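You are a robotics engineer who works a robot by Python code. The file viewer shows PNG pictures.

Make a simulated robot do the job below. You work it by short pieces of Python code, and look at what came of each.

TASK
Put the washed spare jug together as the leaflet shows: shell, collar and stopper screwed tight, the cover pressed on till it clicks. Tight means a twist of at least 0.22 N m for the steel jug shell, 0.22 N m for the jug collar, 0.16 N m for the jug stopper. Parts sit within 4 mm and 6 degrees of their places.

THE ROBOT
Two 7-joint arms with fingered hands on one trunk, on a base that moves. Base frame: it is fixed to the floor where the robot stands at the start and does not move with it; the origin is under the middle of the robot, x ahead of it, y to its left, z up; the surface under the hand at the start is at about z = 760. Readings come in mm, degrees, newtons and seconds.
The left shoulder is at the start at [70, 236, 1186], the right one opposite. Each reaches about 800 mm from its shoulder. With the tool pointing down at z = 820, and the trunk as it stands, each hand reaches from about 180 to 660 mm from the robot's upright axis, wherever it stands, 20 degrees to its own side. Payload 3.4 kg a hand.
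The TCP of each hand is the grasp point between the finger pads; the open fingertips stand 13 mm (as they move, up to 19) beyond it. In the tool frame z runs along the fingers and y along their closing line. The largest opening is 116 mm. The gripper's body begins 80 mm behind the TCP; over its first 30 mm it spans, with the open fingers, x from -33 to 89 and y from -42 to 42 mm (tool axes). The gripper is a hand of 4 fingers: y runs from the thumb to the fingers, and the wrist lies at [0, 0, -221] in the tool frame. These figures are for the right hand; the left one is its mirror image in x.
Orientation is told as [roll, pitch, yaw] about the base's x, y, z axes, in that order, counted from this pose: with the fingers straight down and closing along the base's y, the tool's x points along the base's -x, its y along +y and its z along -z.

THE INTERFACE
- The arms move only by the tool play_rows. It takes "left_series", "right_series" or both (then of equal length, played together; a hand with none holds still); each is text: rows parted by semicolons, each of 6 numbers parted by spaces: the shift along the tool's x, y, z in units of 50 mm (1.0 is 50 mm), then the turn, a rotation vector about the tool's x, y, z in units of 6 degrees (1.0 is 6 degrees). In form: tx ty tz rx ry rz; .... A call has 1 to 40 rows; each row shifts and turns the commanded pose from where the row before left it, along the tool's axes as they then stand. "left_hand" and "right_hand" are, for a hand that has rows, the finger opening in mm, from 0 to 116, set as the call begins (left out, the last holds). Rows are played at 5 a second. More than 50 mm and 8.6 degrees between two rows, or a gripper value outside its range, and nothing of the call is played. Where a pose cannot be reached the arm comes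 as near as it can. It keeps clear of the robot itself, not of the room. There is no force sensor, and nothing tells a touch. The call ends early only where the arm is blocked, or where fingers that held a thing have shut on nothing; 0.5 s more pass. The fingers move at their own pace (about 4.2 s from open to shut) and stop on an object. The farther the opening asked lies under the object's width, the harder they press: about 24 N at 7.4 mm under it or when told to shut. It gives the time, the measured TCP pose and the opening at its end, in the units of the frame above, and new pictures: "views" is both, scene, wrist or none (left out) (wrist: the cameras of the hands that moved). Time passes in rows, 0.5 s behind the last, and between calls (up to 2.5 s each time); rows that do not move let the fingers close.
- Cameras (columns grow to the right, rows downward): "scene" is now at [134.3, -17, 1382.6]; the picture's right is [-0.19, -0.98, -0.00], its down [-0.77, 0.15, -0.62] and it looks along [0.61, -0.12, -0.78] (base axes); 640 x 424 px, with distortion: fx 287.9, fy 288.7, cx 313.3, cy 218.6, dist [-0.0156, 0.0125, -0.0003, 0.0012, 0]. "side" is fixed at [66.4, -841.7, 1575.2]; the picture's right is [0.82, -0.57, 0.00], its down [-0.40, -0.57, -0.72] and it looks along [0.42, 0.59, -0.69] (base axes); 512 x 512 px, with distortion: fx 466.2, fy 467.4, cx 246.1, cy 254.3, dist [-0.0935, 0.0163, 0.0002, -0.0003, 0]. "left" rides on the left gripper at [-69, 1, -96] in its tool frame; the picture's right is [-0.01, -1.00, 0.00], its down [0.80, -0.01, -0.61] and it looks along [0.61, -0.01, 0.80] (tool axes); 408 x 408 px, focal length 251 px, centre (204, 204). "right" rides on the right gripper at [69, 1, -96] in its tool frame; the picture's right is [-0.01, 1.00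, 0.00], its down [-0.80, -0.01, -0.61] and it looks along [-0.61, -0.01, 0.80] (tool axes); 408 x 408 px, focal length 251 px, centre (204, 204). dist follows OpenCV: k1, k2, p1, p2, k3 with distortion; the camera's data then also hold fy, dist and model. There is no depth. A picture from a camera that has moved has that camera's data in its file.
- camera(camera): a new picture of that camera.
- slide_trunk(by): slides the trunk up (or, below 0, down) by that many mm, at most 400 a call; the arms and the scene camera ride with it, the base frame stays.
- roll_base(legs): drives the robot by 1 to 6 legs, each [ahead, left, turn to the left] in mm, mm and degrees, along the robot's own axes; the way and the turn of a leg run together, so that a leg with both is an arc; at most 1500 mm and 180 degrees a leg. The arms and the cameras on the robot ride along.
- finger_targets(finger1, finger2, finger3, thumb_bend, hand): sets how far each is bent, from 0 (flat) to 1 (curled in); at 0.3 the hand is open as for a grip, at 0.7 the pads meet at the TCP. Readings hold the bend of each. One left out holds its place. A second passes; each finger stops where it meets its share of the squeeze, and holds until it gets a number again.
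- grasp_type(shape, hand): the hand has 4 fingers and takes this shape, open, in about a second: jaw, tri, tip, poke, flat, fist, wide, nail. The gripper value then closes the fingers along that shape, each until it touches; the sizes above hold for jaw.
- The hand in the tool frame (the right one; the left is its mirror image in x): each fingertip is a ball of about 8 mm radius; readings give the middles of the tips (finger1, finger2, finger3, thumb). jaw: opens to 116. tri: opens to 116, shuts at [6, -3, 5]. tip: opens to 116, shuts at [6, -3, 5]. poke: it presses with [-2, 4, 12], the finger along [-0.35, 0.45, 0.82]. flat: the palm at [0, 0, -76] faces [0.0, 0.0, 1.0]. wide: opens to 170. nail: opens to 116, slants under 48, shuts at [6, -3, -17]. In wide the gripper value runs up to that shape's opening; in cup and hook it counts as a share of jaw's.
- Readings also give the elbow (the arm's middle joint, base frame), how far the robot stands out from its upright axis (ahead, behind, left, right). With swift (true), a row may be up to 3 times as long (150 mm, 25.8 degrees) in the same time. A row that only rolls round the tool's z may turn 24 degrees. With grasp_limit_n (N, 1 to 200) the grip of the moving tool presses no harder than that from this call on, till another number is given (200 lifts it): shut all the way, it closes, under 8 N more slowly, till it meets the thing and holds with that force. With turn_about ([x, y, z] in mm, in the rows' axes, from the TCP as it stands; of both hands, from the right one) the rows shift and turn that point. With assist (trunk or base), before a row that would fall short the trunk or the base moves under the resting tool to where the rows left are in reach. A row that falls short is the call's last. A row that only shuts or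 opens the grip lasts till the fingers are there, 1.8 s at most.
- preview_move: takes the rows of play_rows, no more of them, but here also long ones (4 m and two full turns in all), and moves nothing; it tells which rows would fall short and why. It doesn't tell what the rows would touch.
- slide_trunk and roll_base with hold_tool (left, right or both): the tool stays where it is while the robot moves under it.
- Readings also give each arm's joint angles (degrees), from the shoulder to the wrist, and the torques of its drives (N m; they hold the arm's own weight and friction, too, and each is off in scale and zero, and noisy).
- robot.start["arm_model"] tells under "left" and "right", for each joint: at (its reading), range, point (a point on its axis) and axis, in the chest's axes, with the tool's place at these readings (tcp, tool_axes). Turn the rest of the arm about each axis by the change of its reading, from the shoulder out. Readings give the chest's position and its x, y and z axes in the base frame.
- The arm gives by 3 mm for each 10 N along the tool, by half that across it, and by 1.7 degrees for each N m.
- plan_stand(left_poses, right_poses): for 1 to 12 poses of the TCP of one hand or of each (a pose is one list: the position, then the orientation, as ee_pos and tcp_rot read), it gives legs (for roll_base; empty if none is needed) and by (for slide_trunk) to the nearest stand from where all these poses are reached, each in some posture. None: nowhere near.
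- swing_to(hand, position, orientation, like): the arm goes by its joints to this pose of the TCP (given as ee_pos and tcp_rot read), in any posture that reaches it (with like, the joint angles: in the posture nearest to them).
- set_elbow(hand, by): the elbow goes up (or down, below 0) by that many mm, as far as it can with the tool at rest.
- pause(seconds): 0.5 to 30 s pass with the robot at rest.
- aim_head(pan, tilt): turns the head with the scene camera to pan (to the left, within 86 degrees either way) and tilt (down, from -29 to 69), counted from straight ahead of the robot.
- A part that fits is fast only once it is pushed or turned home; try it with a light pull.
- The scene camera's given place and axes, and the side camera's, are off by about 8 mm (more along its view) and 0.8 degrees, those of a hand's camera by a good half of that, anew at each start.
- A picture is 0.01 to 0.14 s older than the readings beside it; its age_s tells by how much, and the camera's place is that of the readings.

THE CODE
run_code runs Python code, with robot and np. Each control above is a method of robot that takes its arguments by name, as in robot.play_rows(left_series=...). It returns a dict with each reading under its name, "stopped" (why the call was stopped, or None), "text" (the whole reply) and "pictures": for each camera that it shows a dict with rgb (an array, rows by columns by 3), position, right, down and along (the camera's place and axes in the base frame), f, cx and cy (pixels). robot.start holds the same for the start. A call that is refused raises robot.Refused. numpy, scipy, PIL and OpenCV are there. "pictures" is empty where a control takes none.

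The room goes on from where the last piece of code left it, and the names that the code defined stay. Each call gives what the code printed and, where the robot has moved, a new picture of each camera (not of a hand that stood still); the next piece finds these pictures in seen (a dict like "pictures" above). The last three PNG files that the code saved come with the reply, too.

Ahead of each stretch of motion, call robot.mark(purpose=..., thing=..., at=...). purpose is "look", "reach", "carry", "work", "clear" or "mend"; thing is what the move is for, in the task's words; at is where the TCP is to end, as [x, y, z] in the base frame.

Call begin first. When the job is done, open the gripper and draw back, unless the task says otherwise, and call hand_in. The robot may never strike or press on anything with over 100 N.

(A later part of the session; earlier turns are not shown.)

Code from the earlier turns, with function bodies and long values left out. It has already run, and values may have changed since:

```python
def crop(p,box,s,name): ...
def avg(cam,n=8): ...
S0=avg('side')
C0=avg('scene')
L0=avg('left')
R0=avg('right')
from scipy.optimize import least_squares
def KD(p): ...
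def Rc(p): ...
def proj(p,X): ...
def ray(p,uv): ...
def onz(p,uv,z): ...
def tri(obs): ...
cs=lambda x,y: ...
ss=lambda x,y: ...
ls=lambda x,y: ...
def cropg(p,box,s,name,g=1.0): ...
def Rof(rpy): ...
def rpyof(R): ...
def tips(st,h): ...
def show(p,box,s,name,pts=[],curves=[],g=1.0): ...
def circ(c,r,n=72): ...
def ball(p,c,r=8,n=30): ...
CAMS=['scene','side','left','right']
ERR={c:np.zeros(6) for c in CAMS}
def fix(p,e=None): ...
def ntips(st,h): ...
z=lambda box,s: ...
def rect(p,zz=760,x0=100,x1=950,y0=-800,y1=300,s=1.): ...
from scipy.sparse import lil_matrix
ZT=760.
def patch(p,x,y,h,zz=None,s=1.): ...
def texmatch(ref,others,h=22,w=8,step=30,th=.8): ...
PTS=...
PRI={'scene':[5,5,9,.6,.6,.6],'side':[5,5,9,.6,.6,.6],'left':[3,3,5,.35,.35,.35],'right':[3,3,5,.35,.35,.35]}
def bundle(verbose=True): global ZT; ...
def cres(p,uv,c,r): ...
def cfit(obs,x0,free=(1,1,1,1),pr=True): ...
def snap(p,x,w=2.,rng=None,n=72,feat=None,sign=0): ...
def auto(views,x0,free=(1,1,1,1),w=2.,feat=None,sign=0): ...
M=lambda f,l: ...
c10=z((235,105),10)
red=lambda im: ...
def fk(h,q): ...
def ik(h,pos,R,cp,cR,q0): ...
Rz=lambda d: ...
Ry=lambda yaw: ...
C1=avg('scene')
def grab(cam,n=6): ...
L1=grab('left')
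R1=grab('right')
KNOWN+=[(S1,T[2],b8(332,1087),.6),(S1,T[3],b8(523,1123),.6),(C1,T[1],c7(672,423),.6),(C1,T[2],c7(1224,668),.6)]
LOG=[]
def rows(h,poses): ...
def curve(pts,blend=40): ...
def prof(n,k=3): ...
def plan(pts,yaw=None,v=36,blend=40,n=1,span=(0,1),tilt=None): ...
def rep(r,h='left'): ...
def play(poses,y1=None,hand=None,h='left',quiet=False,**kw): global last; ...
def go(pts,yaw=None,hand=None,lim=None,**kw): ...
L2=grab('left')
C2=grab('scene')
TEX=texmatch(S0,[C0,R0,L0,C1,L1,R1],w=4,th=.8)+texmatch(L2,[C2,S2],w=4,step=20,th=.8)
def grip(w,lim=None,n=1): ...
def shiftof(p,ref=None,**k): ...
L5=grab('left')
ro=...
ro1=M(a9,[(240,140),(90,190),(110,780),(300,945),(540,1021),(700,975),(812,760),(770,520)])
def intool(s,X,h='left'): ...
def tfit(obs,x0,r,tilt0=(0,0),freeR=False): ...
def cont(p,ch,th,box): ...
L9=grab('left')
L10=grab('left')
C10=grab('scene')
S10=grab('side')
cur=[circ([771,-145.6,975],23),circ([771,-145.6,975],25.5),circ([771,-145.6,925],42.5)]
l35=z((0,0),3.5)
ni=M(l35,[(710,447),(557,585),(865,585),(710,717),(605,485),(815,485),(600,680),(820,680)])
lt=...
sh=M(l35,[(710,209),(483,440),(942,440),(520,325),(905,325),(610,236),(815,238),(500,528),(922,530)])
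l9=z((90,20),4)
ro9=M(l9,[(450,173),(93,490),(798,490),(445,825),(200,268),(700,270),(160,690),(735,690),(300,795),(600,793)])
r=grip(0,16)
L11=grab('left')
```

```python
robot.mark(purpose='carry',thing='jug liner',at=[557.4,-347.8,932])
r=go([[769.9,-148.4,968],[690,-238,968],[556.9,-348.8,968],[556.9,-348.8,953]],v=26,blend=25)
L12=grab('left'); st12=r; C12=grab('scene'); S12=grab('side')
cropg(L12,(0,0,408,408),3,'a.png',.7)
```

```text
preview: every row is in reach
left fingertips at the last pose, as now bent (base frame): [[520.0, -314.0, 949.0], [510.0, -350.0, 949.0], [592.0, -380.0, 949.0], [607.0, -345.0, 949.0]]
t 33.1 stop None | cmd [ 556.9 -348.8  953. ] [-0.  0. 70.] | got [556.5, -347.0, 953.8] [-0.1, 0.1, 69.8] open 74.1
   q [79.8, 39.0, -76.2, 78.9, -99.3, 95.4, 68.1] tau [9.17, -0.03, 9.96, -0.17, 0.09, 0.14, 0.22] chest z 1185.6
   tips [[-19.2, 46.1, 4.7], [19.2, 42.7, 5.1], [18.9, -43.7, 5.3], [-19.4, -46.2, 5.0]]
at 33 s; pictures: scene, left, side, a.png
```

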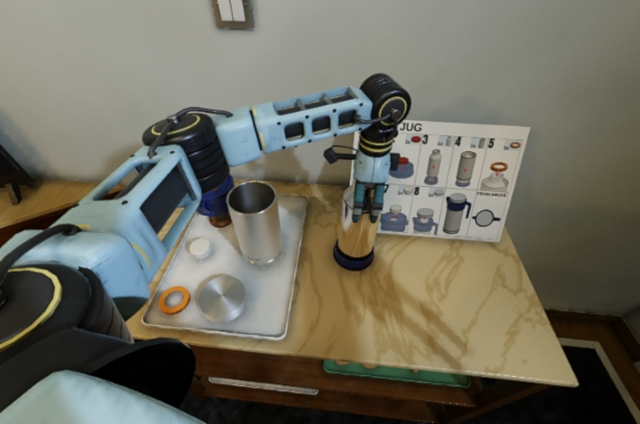

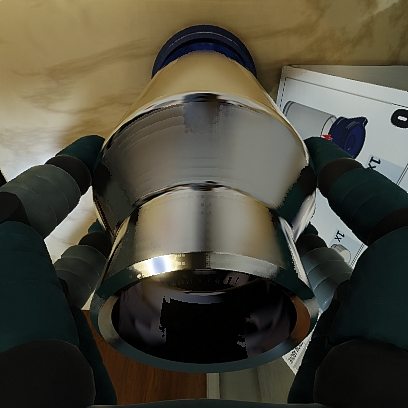

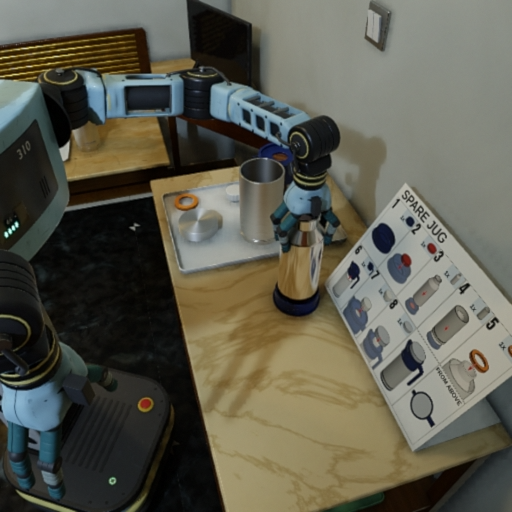

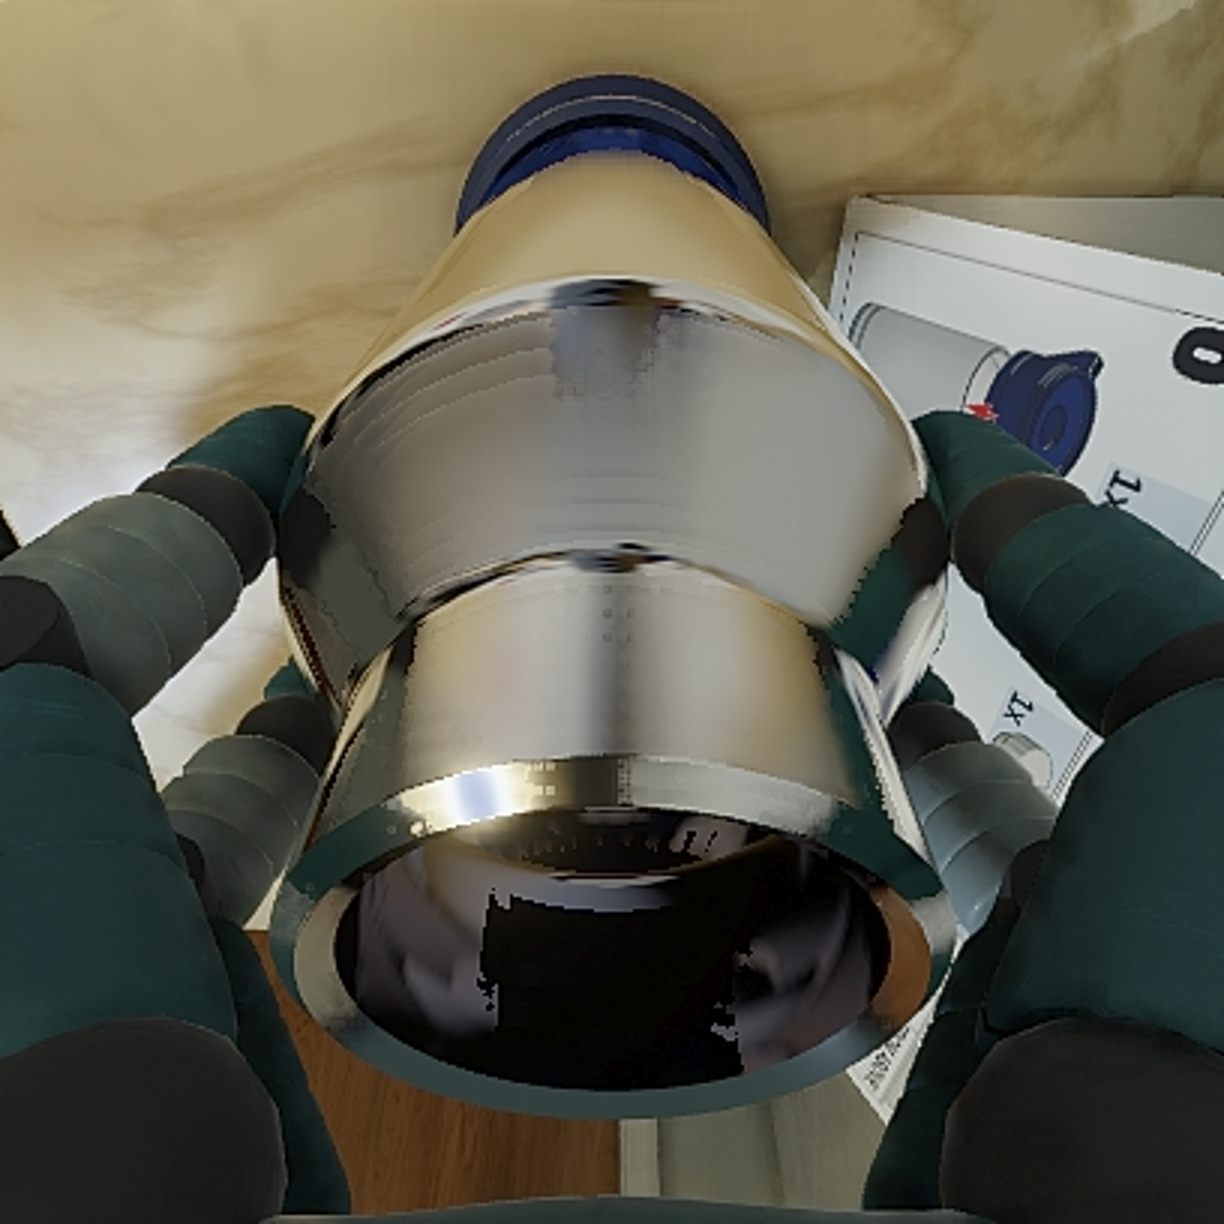

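```python
l30=z((0,0),3)
lb=M(l30,[(612,126),(560,136),(665,136),(520,162),(705,163)])
for zz in (803,808,813): cfit([(L12,lb)],[558,-345,zz,44],(1,1,0,0))
print('top'); cfit([(L12,M(l30,[(333,950),(892,950),(615,1090),(615,808),(420,1050),(810,1050)]))],[558,-345,1012,22.95],(1,1,1,0))
print('flange R'); cfit([(L9,M(l9,[(450,101),(200,205),(700,205),(120,350),(775,350),(320,128),(580,128)]))],[558.28,-345.92,760,53],(0,0,0,1))
blue=lambda im:im[...,0]+im[...,1]
x=auto([(L12,[(0,140)])],[558.6,-344.6,759.5,53.3],(1,1,0,0),feat=blue,sign=1,w=3)
x=auto([(L12,[(0,140)])],[558.6,-344.6,759.5,53.3],(1,1,0,1),feat=blue,sign=1,w=3)
cur=[circ([*x[:2],792.3],49.5),circ([*x[:2],792.3],45.8)]
show(fix(L12),(140,10,270,100),10,'a.png',[],cur,g=.6)
cur=[circ([558.6,-344.6,792.3],49.5),circ([558.6,-344.6,810],44),circ([558.6,-344.6,900],44)]
show(fix(C12),(320,190,390,280),12,'b.png',[],cur,g=.7);show(fix(S12),(260,230,335,325),12,'c.png',[],cur,g=.7)
```

```text
[ 557.31 -345.3   803.     44.  ] rms 0.33 n 5
[ 557.45 -344.98  808.     44.  ] rms 0.34 n 5
[ 557.59 -344.65  813.     44.  ] rms 0.36 n 5
top
[ 557.56 -345.04 1011.81   22.95] rms 0.37 n 6
flange R
[ 558.28 -345.92  760.     54.09] rms 1.75 n 7
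[ 557.73 -344.63  759.5    53.3 ] rms 0.44 n 29
[ 556.93 -346.78  759.5    55.32] rms 0.13 n 29
at 33 s; pictures: a.png, b.png, c.png
```

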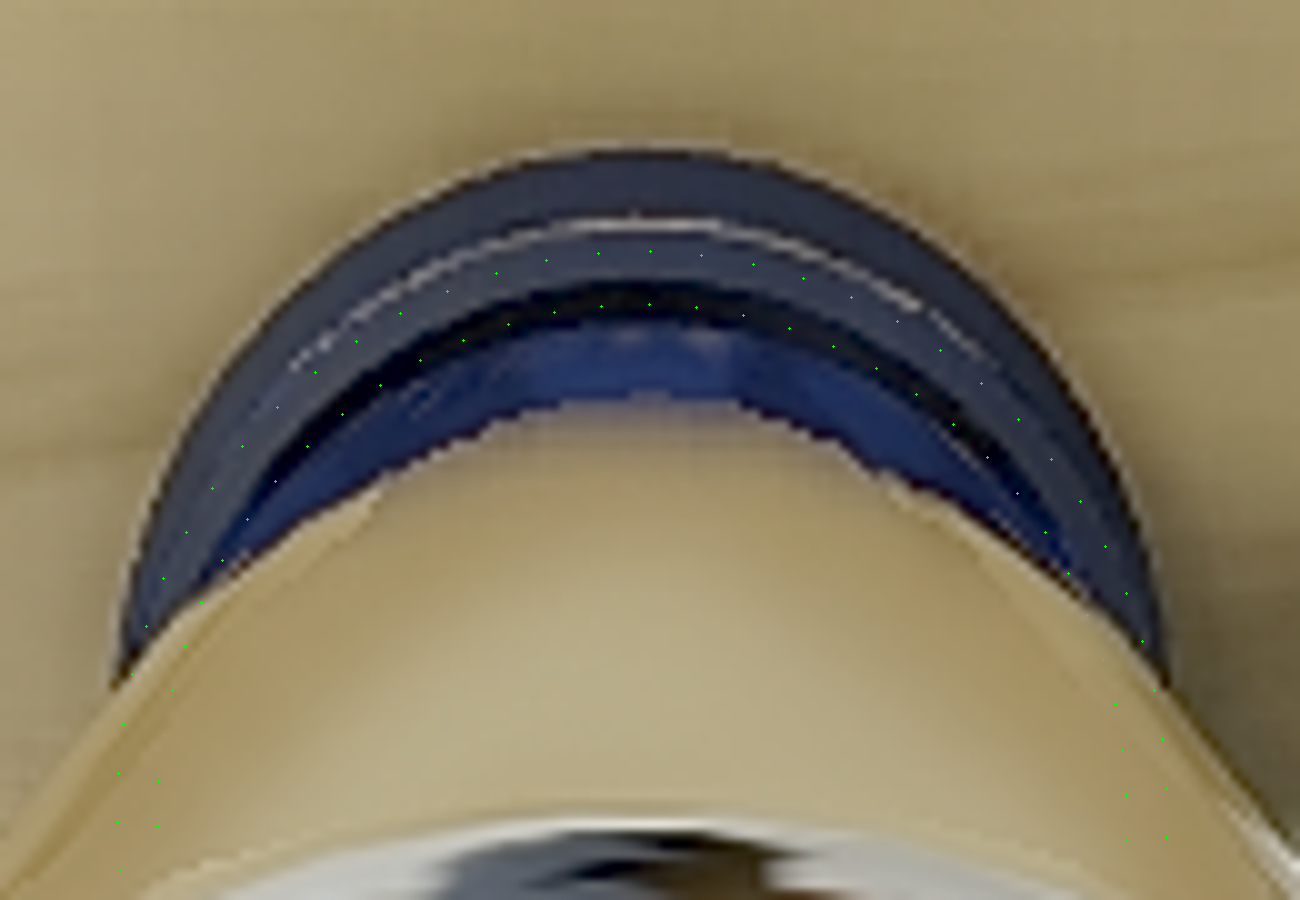

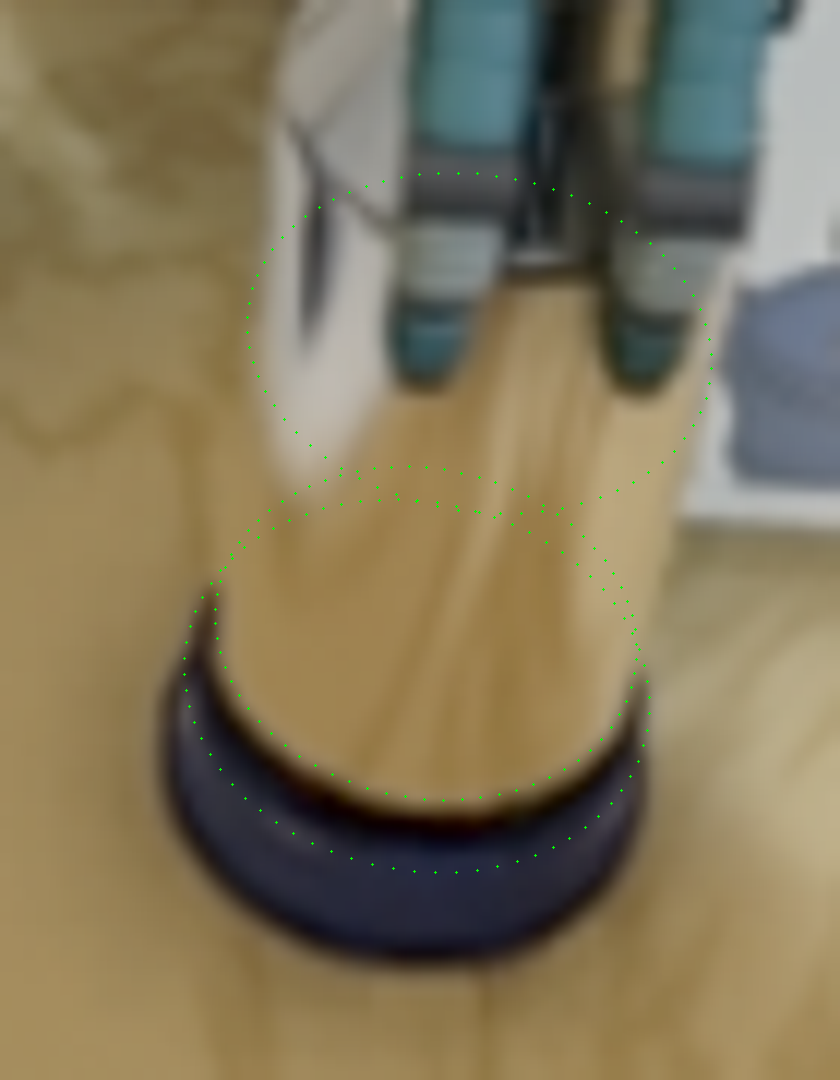

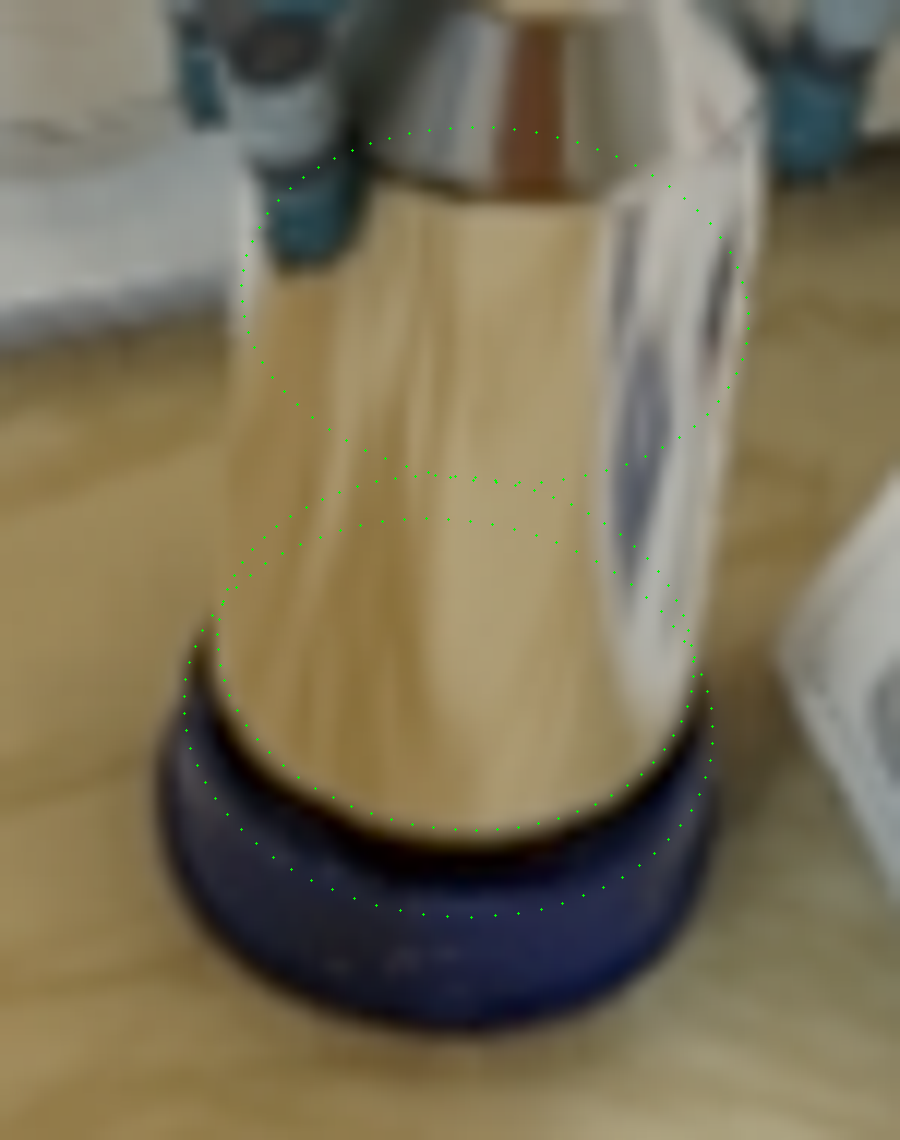

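```python
r=go([[557.0,-348.9,931]],v=9)
L13=grab('left'); st13=r
def wrench(r,r0,h='left'):
    cR=np.array(r['chest axes']).T; p,R,Ps,As=fk(h,r[h+'_joint angles'])
    J=(np.cross(As,(p-Ps))/1000)@cR.T; dt=np.array(r[h+'_joint torques'])-r0[h+'_joint torques']; w=1/np.array([.4,.4,.4,.4,.1,.1,.05])
    return -np.linalg.lstsq(J*w[:,None],dt*w,rcond=None)[0]
print('force on hand',wrench(r,st12))
cropg(L13,(100,0,310,140),6,'a.png',.6)
```

```text
preview: every row is in reach
left fingertips at the last pose, as now bent (base frame): [[520.0, -314.0, 927.0], [510.0, -350.0, 927.0], [592.0, -380.0, 927.0], [607.0, -345.0, 927.0]]
t 34.4 stop None | cmd [ 557.  -348.9  931. ] [-0.  0. 70.] | got [557.2, -345.5, 933.1] [-0.1, 0.1, 69.8] open 74.1
   q [77.8, 38.9, -77.0, 78.4, -100.4, 93.0, 67.7] tau [8.52, -0.49, 9.44, 0.07, 0.1, 0.06, 0.17] chest z 1185.6
   tips [[-19.2, 46.1, 4.7], [19.2, 42.7, 5.1], [18.9, -43.7, 5.3], [-19.4, -46.2, 5.0]]
force on hand [0.22 0.47 1.55]
at 34 s; pictures: scene, left, side, a.png
```

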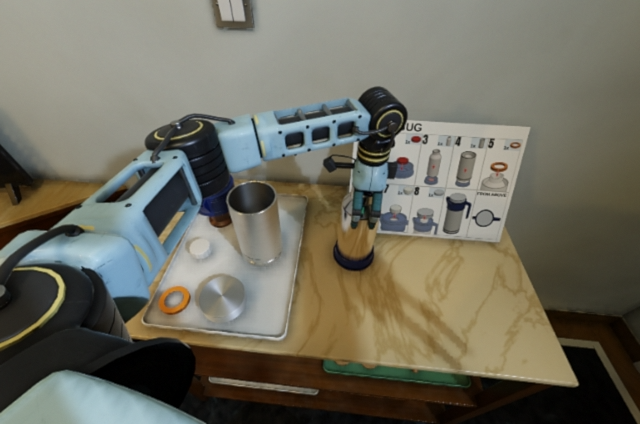

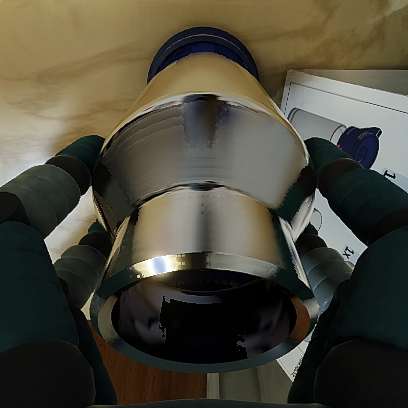

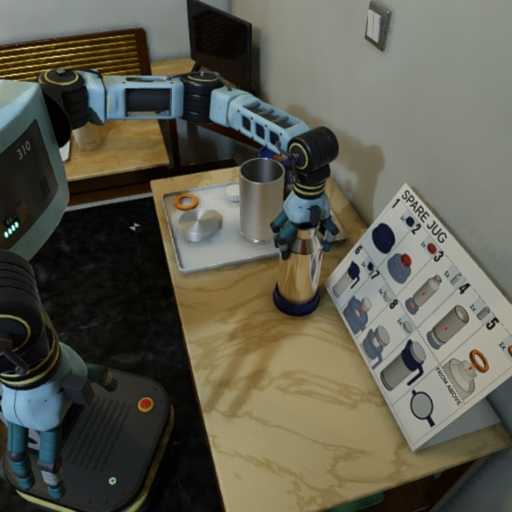

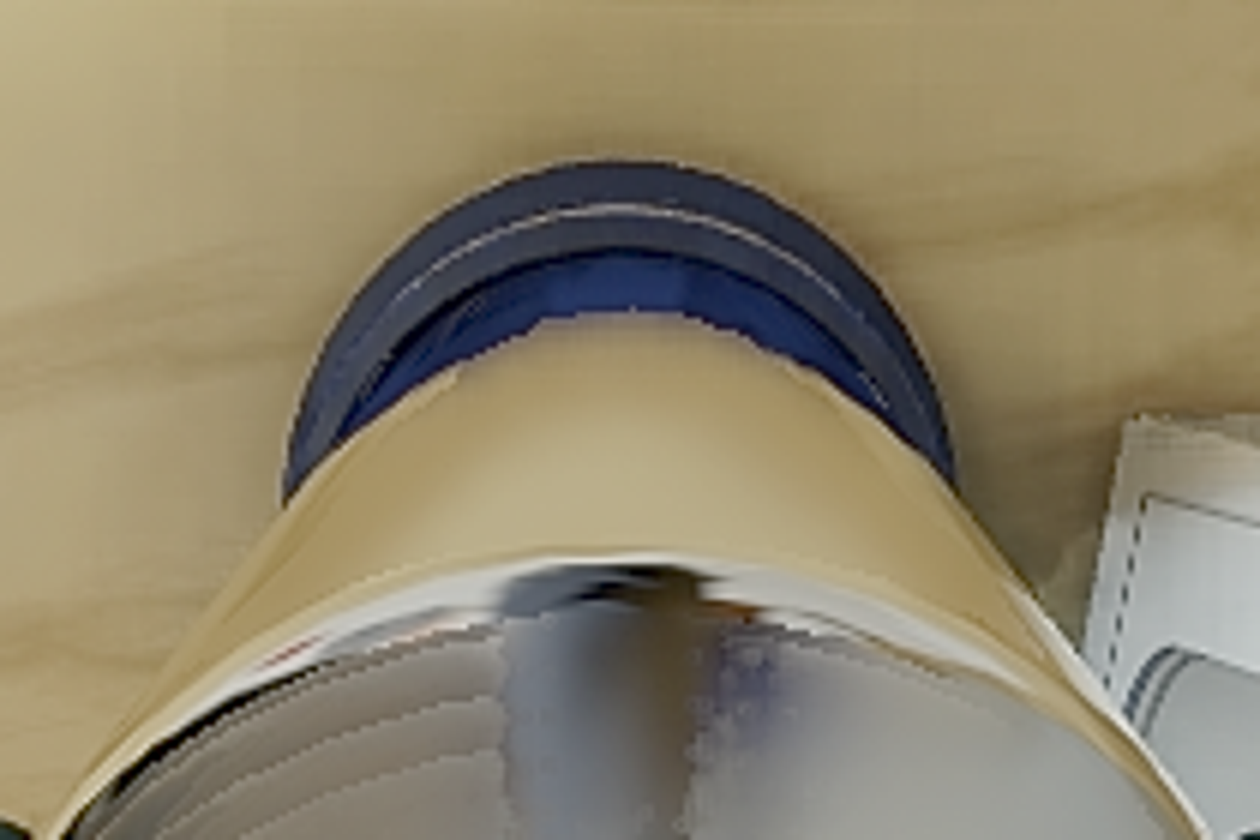

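```python
r=go([[557.0,-348.9,929.5]],v=9); print('force on hand',wrench(r,st12))
robot.mark(purpose='clear',thing='jug liner',at=[557.5,-347,1025])
r=grip(116)
L14=grab('left'); st14=r
cropg(L14,(0,0,408,408),3,'a.png',.7)
```

```text
preview: every row is in reach
left fingertips at the last pose, as now bent (base frame): [[520.0, -314.0, 925.0], [510.0, -350.0, 925.0], [592.0, -380.0, 925.0], [607.0, -345.0, 925.0]]
t 35.3 stop None | cmd [ 557.  -348.9  929.5] [-0.  0. 70.] | got [557.0, -345.4, 932.9] [-0.1, 0.1, 69.8] open 74.1
   q [77.8, 38.9, -77.0, 78.4, -100.4, 93.0, 67.7] tau [7.96, -0.97, 8.17, -0.71, 0.2, 0.18, 0.18] chest z 1185.7
   tips [[-19.2, 46.1, 4.7], [19.2, 42.7, 5.1], [18.9, -43.7, 5.3], [-19.4, -46.2, 5.0]]
force on hand [0.59 0.04 3.4 ]
t 36.4 stop None | cmd [ 557.  -348.9  929.5] [-0.  0. 70.] | got [556.9, -346.6, 930.4] [-0.1, 0.1, 69.8] open 115.9
   q [77.7, 38.7, -77.0, 78.2, -100.5, 92.8, 67.7] tau [8.17, -0.05, 8.71, -0.67, 0.11, 0.1, 0.23] chest z 1185.6
   tips [[-19.7, 66.8, 4.8], [19.2, 66.0, 5.0], [18.6, -66.7, 5.1], [-18.6, -65.4, 5.4]]
at 36 s; pictures: scene, left, side, a.png
```

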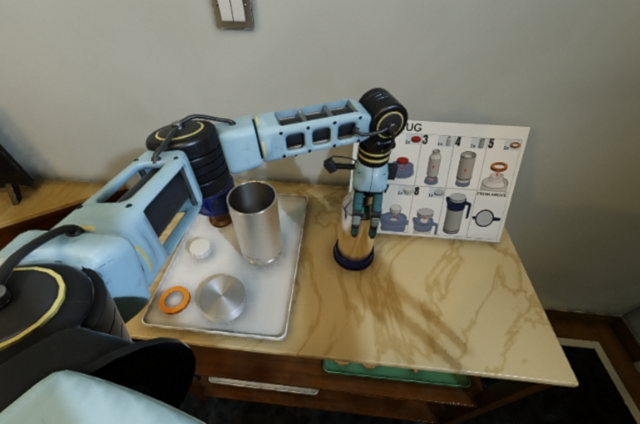

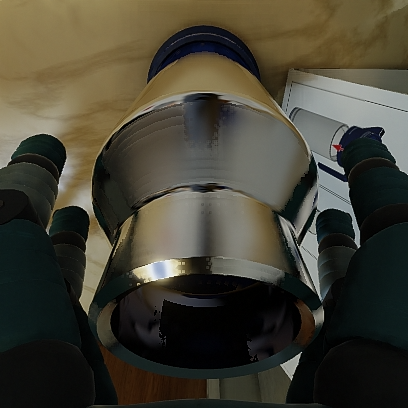

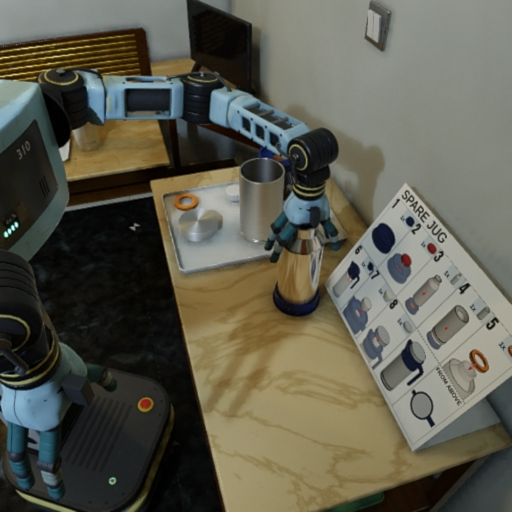

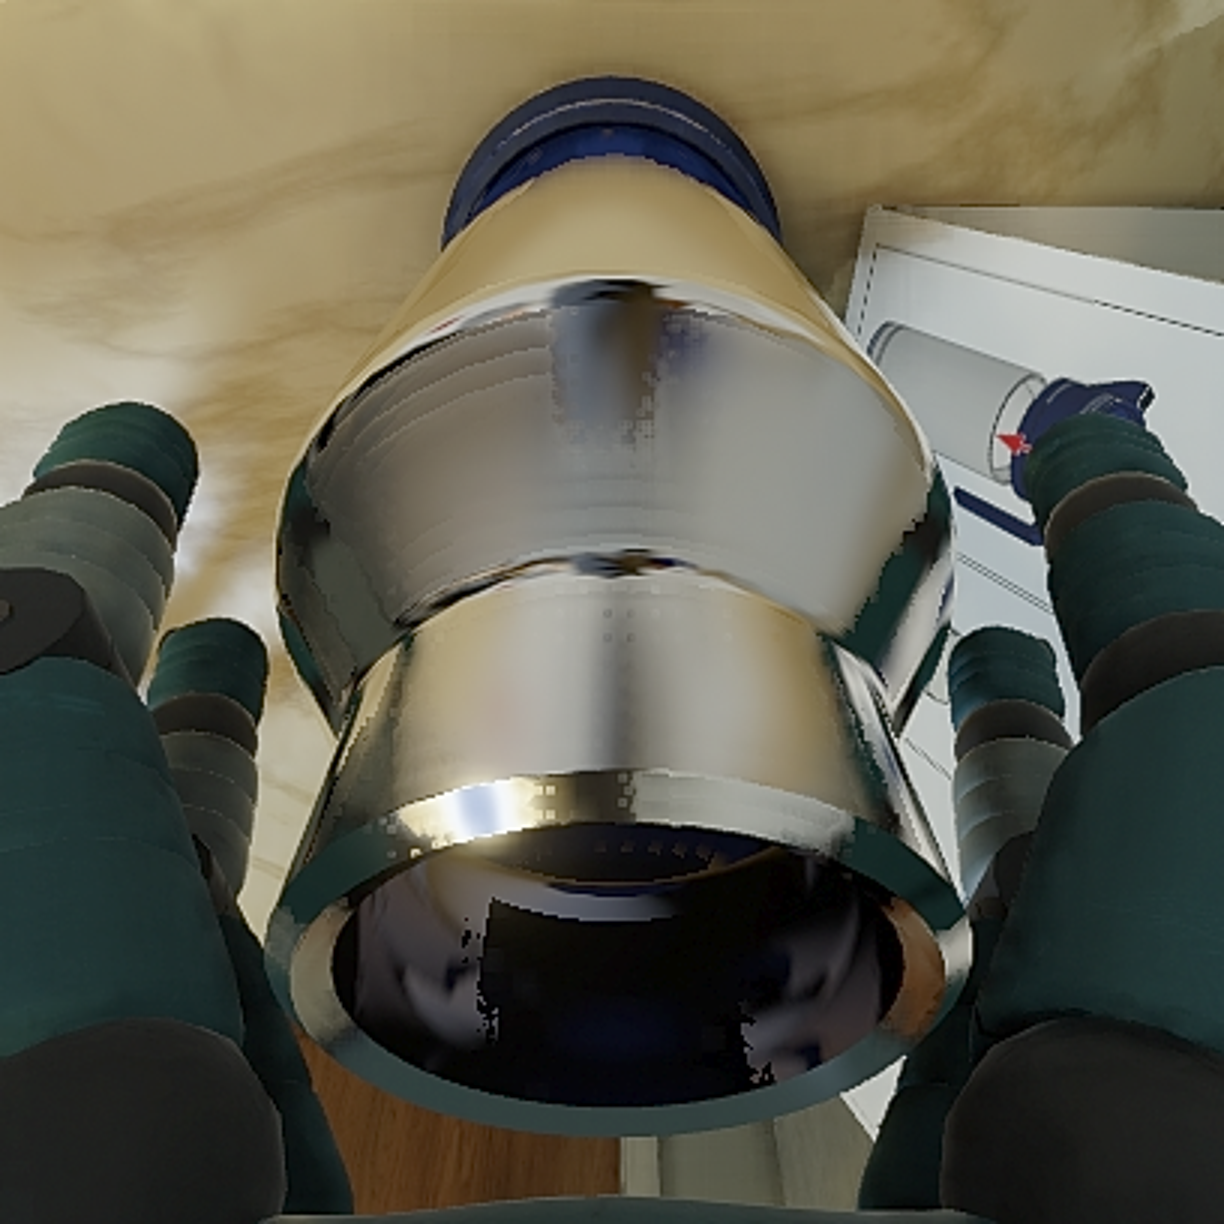

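```python
print(cfit([(L14,M(l30,[(331,965),(903,965),(618,1108),(618,822),(420,1066),(820,1066)]))],[558,-345,990,22.95],(1,1,1,0),False))
robot.mark(purpose='reach',thing='steel jug shell',at=[628,-114,932])
r=go([[557.5,-347,1030],[627.3,-115.8,1030],[627.3,-115.8,985]],yaw=165,blend=35,span=(.18,.95),v=36)
L15=grab('left'); st15=r; C15=grab('scene'); S15=grab('side')
cur=[circ([627.8,-114,954],49.5),circ([627.8,-114,954],53.5)]
show(fix(L15),(0,0,408,340),3.5,'a.png',[],cur,g=.7)
```

```text
[ 558.97 -344.27  989.59   22.95]
preview: every row is in reach
left fingertips at the last pose, as now bent (base frame): [[592.0, -173.0, 980.0], [629.0, -183.0, 981.0], [663.0, -55.0, 980.0], [626.0, -46.0, 980.0]]
t 40.8 stop None | cmd [ 627.3 -115.8  985. ] [  0.  -0. 165.] | got [628.3, -113.8, 986.2] [-0.2, 0.2, 164.8] open 115.3
   q [73.5, 83.1, -68.3, 104.4, -90.8, 95.7, 145.6] tau [4.19, 0.79, 9.35, -1.57, 0.07, 0.18, 0.23] chest z 1186.3
   tips [[-19.7, 66.8, 4.8], [18.6, 65.5, 4.2], [18.6, -66.7, 5.1], [-18.6, -65.6, 5.4]]
at 41 s; pictures: scene, left, side, a.png
```

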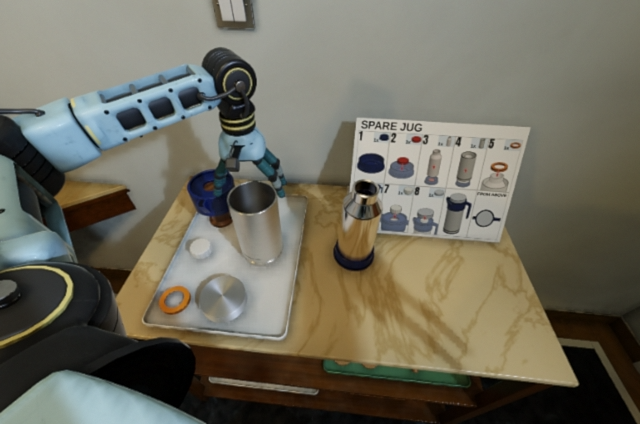

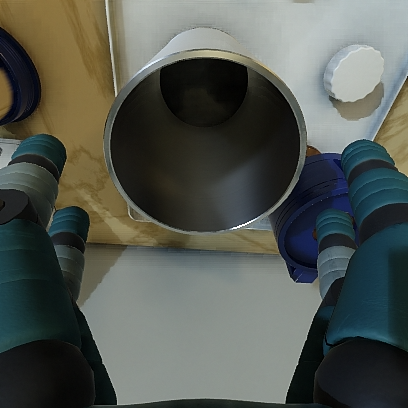

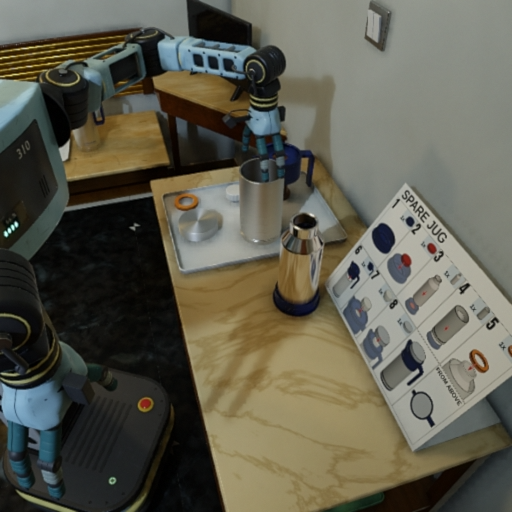

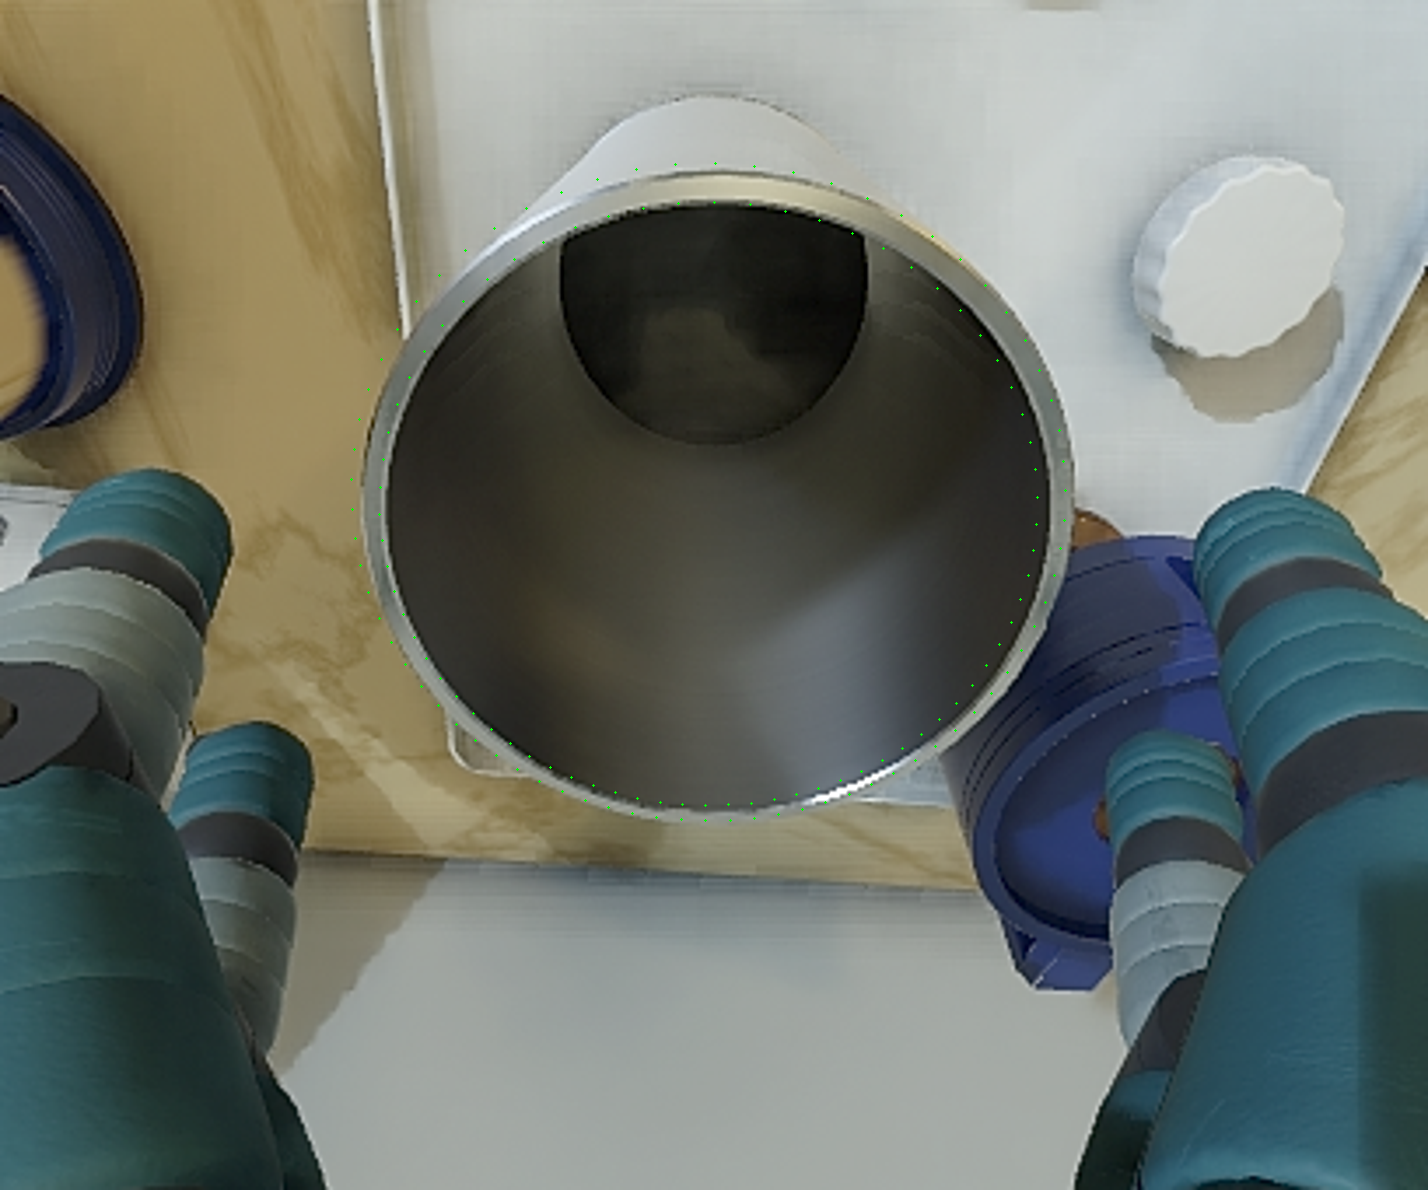

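```python
import inspect, warnings; warnings.filterwarnings('ignore')
NUIS=[.9,.9,.9,.08,.08,.08]
def bundle(verbose=True):
    global ZT,NU_
    names=list(PTS); pics={}
    X0=[tri([(fix(p),uv) for p,uv,s in PTS[n]])[0] for n in names]
    T0=[onz(fix(o[0][0]),o[0][1],ZT)[:2] for o in TEX]
    def add(p,i,uv,s): pics.setdefault(id(p),[p,[],[],[]]); e=pics[id(p)]; e[1].append(i); e[2].append(uv); e[3].append(s)
    for i,n in enumerate(names):
        for p,uv,s in PTS[n]: add(p,i,uv,s)
    for i,o in enumerate(TEX):
        for p,uv,s in o: add(p,len(names)+i,uv,s)
    wk=[k for k in KNOWN if k[0]['name'] in('left','right')]; ok=[k for k in KNOWN if k[0]['name'] not in('left','right')]
    for i,(p,X,uv,s) in enumerate(ok): add(p,len(names)+len(TEX)+i,uv,s)
    KX=np.array([k[1] for k in ok]); pl=list(pics.values()); n0=25+6*len(pl)
    NS=np.array([np.array(NUIS)*(.01 if e[0]['name']=='side' else 1) for e in pl])
    def res(x):
        E=x[:24].reshape(4,6); N=x[25:n0].reshape(-1,6); X=x[n0:n0+3*len(names)].reshape(-1,3); T=x[n0+3*len(names):].reshape(-1,2)
        A=np.r_[X,np.c_[T,np.full(len(T),x[24])],KX]
        r=[(E/np.array([PRI[c] for c in CAMS])).ravel(),[(x[24]-760)/4],(N/NS).ravel()]
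        for k,(p,I,uv,s) in enumerate(pl): r.append(((proj(fix(p,E[CAMS.index(p['name'])]+N[k]),A[I])-uv)/np.array(s)[:,None]).ravel())
        for p,X_,uv,s in wk: r.append((proj(fix(p,E[CAMS.index(p['name'])]),X_)[0]-uv)/s)
        return np.concatenate(r)
    x=np.r_[np.concatenate([ERR[c] for c in CAMS]),ZT,np.zeros(6*len(pl)),np.ravel(X0),np.ravel(T0)]
    m=len(res(x)); Sp=lil_matrix((m,len(x)),dtype=int)
    for i in range(n0): Sp[i,i]=1
    row=n0
    for k,(p,I,uv,s) in enumerate(pl):
        ci=CAMS.index(p['name']); Sp[row:row+2*len(I),6*ci:6*ci+6]=1; Sp[row:row+2*len(I),25+6*k:31+6*k]=1; Sp[row:row+2*len(I),24]=1
        for i in I:
            if i<len(names): Sp[row:row+2,n0+3*i:n0+3*i+3]=1
            elif i<len(names)+len(TEX): j=n0+3*len(names)+2*(i-len(names)); Sp[row:row+2,j:j+2]=1
            row+=2
    Sp[row:,:24]=1
    from scipy.optimize._numdiff import approx_derivative,group_columns
    Sp=Sp.tocsr(); grp=group_columns(Sp)
    for it in range(6):
        r=res(x); J=approx_derivative(res,x,method='2-point',abs_step=1e-4,sparsity=(Sp,grp)).toarray()
        w=1/np.sqrt(1+(r/2)**2); w[:n0]=1; J=J*w[:,None]; Hh=J.T@J; x=x-np.linalg.solve(Hh,J.T@(r*w))
    sd=np.sqrt(np.diag(np.linalg.inv(Hh)))
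    for i,cn in enumerate(CAMS): ERR[cn]=x[6*i:6*i+6].copy()
    ZT=x[24]; NU_={id(e[0]):x[25+6*k:31+6*k] for k,e in enumerate(pl)}
    if verbose:
        for i,cn in enumerate(CAMS): print(cn,ERR[cn],'+-',sd[6*i:6*i+6])
        print('ZT',ZT,sd[24],'rms',res(x).std(),len(TEX))
        for i,n in enumerate(names): print(n,x[n0+3*i:n0+3*i+3],sd[n0+3*i:n0+3*i+3])
si=auto([(L15,None)],[628.3,-112.8,954,50.2],(1,1,0,1),sign=1,w=3)
cen=lambda p,uv,x0,fr=(1,1,0,1):proj(fix(p),cfit([(p,uv)],x0,fr,False)[:3])[0]
PTS['shell']=[(p,cen(p,snap(p,np.array([628,-113.6,954,49.8]),3,sign=1),si),s) for p,s in [(C0,.3),(S0,.3),(C10,.3),(L15,.3)]]
PTS['liner']=PTS['liner'][:2]+[(L10,cen(L10,ni,lt),.3)]
PTS['base']=[(p,cen(p,u,[558,-345,792.5,49.5]),.3) for p,u in [(L1,ro1),(L5,ro),(L9,ro9)]]
TEX=texmatch(S0,[C0,R0,L0,C1,L1,R1,C2,L10,L15,L9,L2,L12],w=5,th=.8,step=25); bundle()
si=auto([(L15,None)],[628.3,-112.8,954,50.2],(1,1,0,1),sign=1,w=3); print(intool(st15,si[:3]))
sb=M(l35,[(560,275),(868,275),(715,445),(600,385),(830,385),(650,427),(780,427)])
cfit([(L15,sb)],[628,-113,764.5,50],(1,1,0,1))
for zz in (953,955,956): x=cfit([(L15,snap(L15,si,2,sign=1))],[628,-113,zz,50],(1,1,0,1))
cfit([(L15,M(l35,[(718,170),(363,490),(1075,490),(718,822)]))],si,(0,0,0,1))
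print('liner in place'); auto([(C15,None),(S15,None)],[558.8,-344.4,990,22.9],sign=1,w=1.5)
```

```text
[ 628.94 -112.83  954.     50.24] rms 0.29 n 72
scene [ 0.22 -1.1   5.88  0.52 -0.75 -1.41] +- [1.01 0.99 0.93 0.08 0.09 0.07]
side [-0.42 -1.66 -6.78 -0.78  0.26  0.43] +- [1.27 1.29 1.33 0.08 0.08 0.08]
left [-0.31 -0.77  7.38 -0.04  0.33 -0.35] +- [0.43 0.4  0.51 0.06 0.08 0.08]
right [-3.56  1.53 -7.94  0.33 -0.17  0.1 ] +- [0.64 0.59 0.7  0.11 0.12 0.1 ]
ZT 759.0144017544991 0.5589408903913782 rms 0.5167818417744738 136
pad [ 459.59 -101.42  770.05] [0.88 0.86 1.48]
cover [500.74  -8.22 789.3 ] [0.84 0.84 1.46]
ring [529.63 102.98 770.02] [1.15 1.22 2.2 ]
shell [ 628.31 -113.57  954.15] [0.88 0.58 0.98]
liner [ 771.06 -145.51  975.07] [0.76 0.9  1.25]
estop [138.62 123.01 247.91] [2.24 3.05 5.08]
floormark [ 241.63 -146.6    -6.71] [ 2.82  3.53 10.75]
leafBL [ 640.63 -351.01  760.78] [2.1  1.17 2.54]
base [ 557.81 -344.58  792.17] [0.45 0.45 0.8 ]
[ 628.74 -113.19  954.     50.25] rms 0.29 n 72
[ 0.15 -0.59 32.2 ]
[ 627.85 -113.22  764.5    49.77] rms 0.18 n 7
[ 629.27 -113.31  953.     50.67] rms 0.29 n 72
[ 628.21 -113.06  955.     49.84] rms 0.29 n 72
[ 627.68 -112.94  956.     49.42] rms 0.29 n 72
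[ 628.74 -113.19  954.     53.6 ] rms 0.34 n 4
liner in place
[ 558.16 -344.77  991.02   22.69] rms 0.29 n 133
at 41 s; pictures: none, as the robot has not moved
```

```python
r=go([[626.7,-115.0,970],[626.7,-115.0,931.7]],v=18,blend=5)
r=grip(0,200)
L16=grab('left'); st16=r; C16=grab('scene'); S16=grab('side')
def tipc(r,h='left'):
    T=np.array(r[h+'_fingertips'])[:,:2]; T[:,0]=np.sign(T[:,0])*19
    s=least_squares(lambda v:np.linalg.norm(T-v[:2],axis=1)-v[2],[0,0,40]); return s.x
print(tipc(r))
cropg(L16,(0,0,408,408),3,'a.png',.7)
```

```text
preview: every row is in reach
left fingertips at the last pose, as now bent (base frame): [[591.0, -172.0, 927.0], [628.0, -182.0, 928.0], [662.0, -55.0, 927.0], [627.0, -45.0, 927.0]]
t 42.1 stop None | cmd [ 626.7 -115.   931.7] [  0.  -0. 165.] | got [626.9, -112.3, 932.1] [0.1, -0.1, 164.8] open 115.3
   q [67.7, 83.3, -71.6, 104.2, -93.3, 86.9, 145.3] tau [3.44, 1.91, 8.24, -0.7, 0.31, -0.44, 0.22] chest z 1186.4
   tips [[-19.7, 66.8, 4.8], [18.6, 65.5, 4.2], [18.3, -67.2, 3.6], [-17.9, -67.1, 4.2]]
t 43.6 stop None | cmd [ 626.7 -115.   931.7] [  0.  -0. 165.] | got [627.1, -112.5, 932.0] [0.2, -0.1, 164.8] open 105.4
   q [67.7, 83.4, -71.6, 104.3, -93.3, 86.7, 145.2] tau [3.43, 1.52, 8.33, -0.8, 0.34, -0.08, 0.2] chest z 1186.3
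   tips [[-19.6, 56.0, 5.4], [18.9, 61.5, 5.9], [18.6, -58.6, 5.9], [-19.9, -58.4, 5.8]]
[ 4.42  0.19 61.8 ]
at 44 s; pictures: scene, left, side, a.png
```

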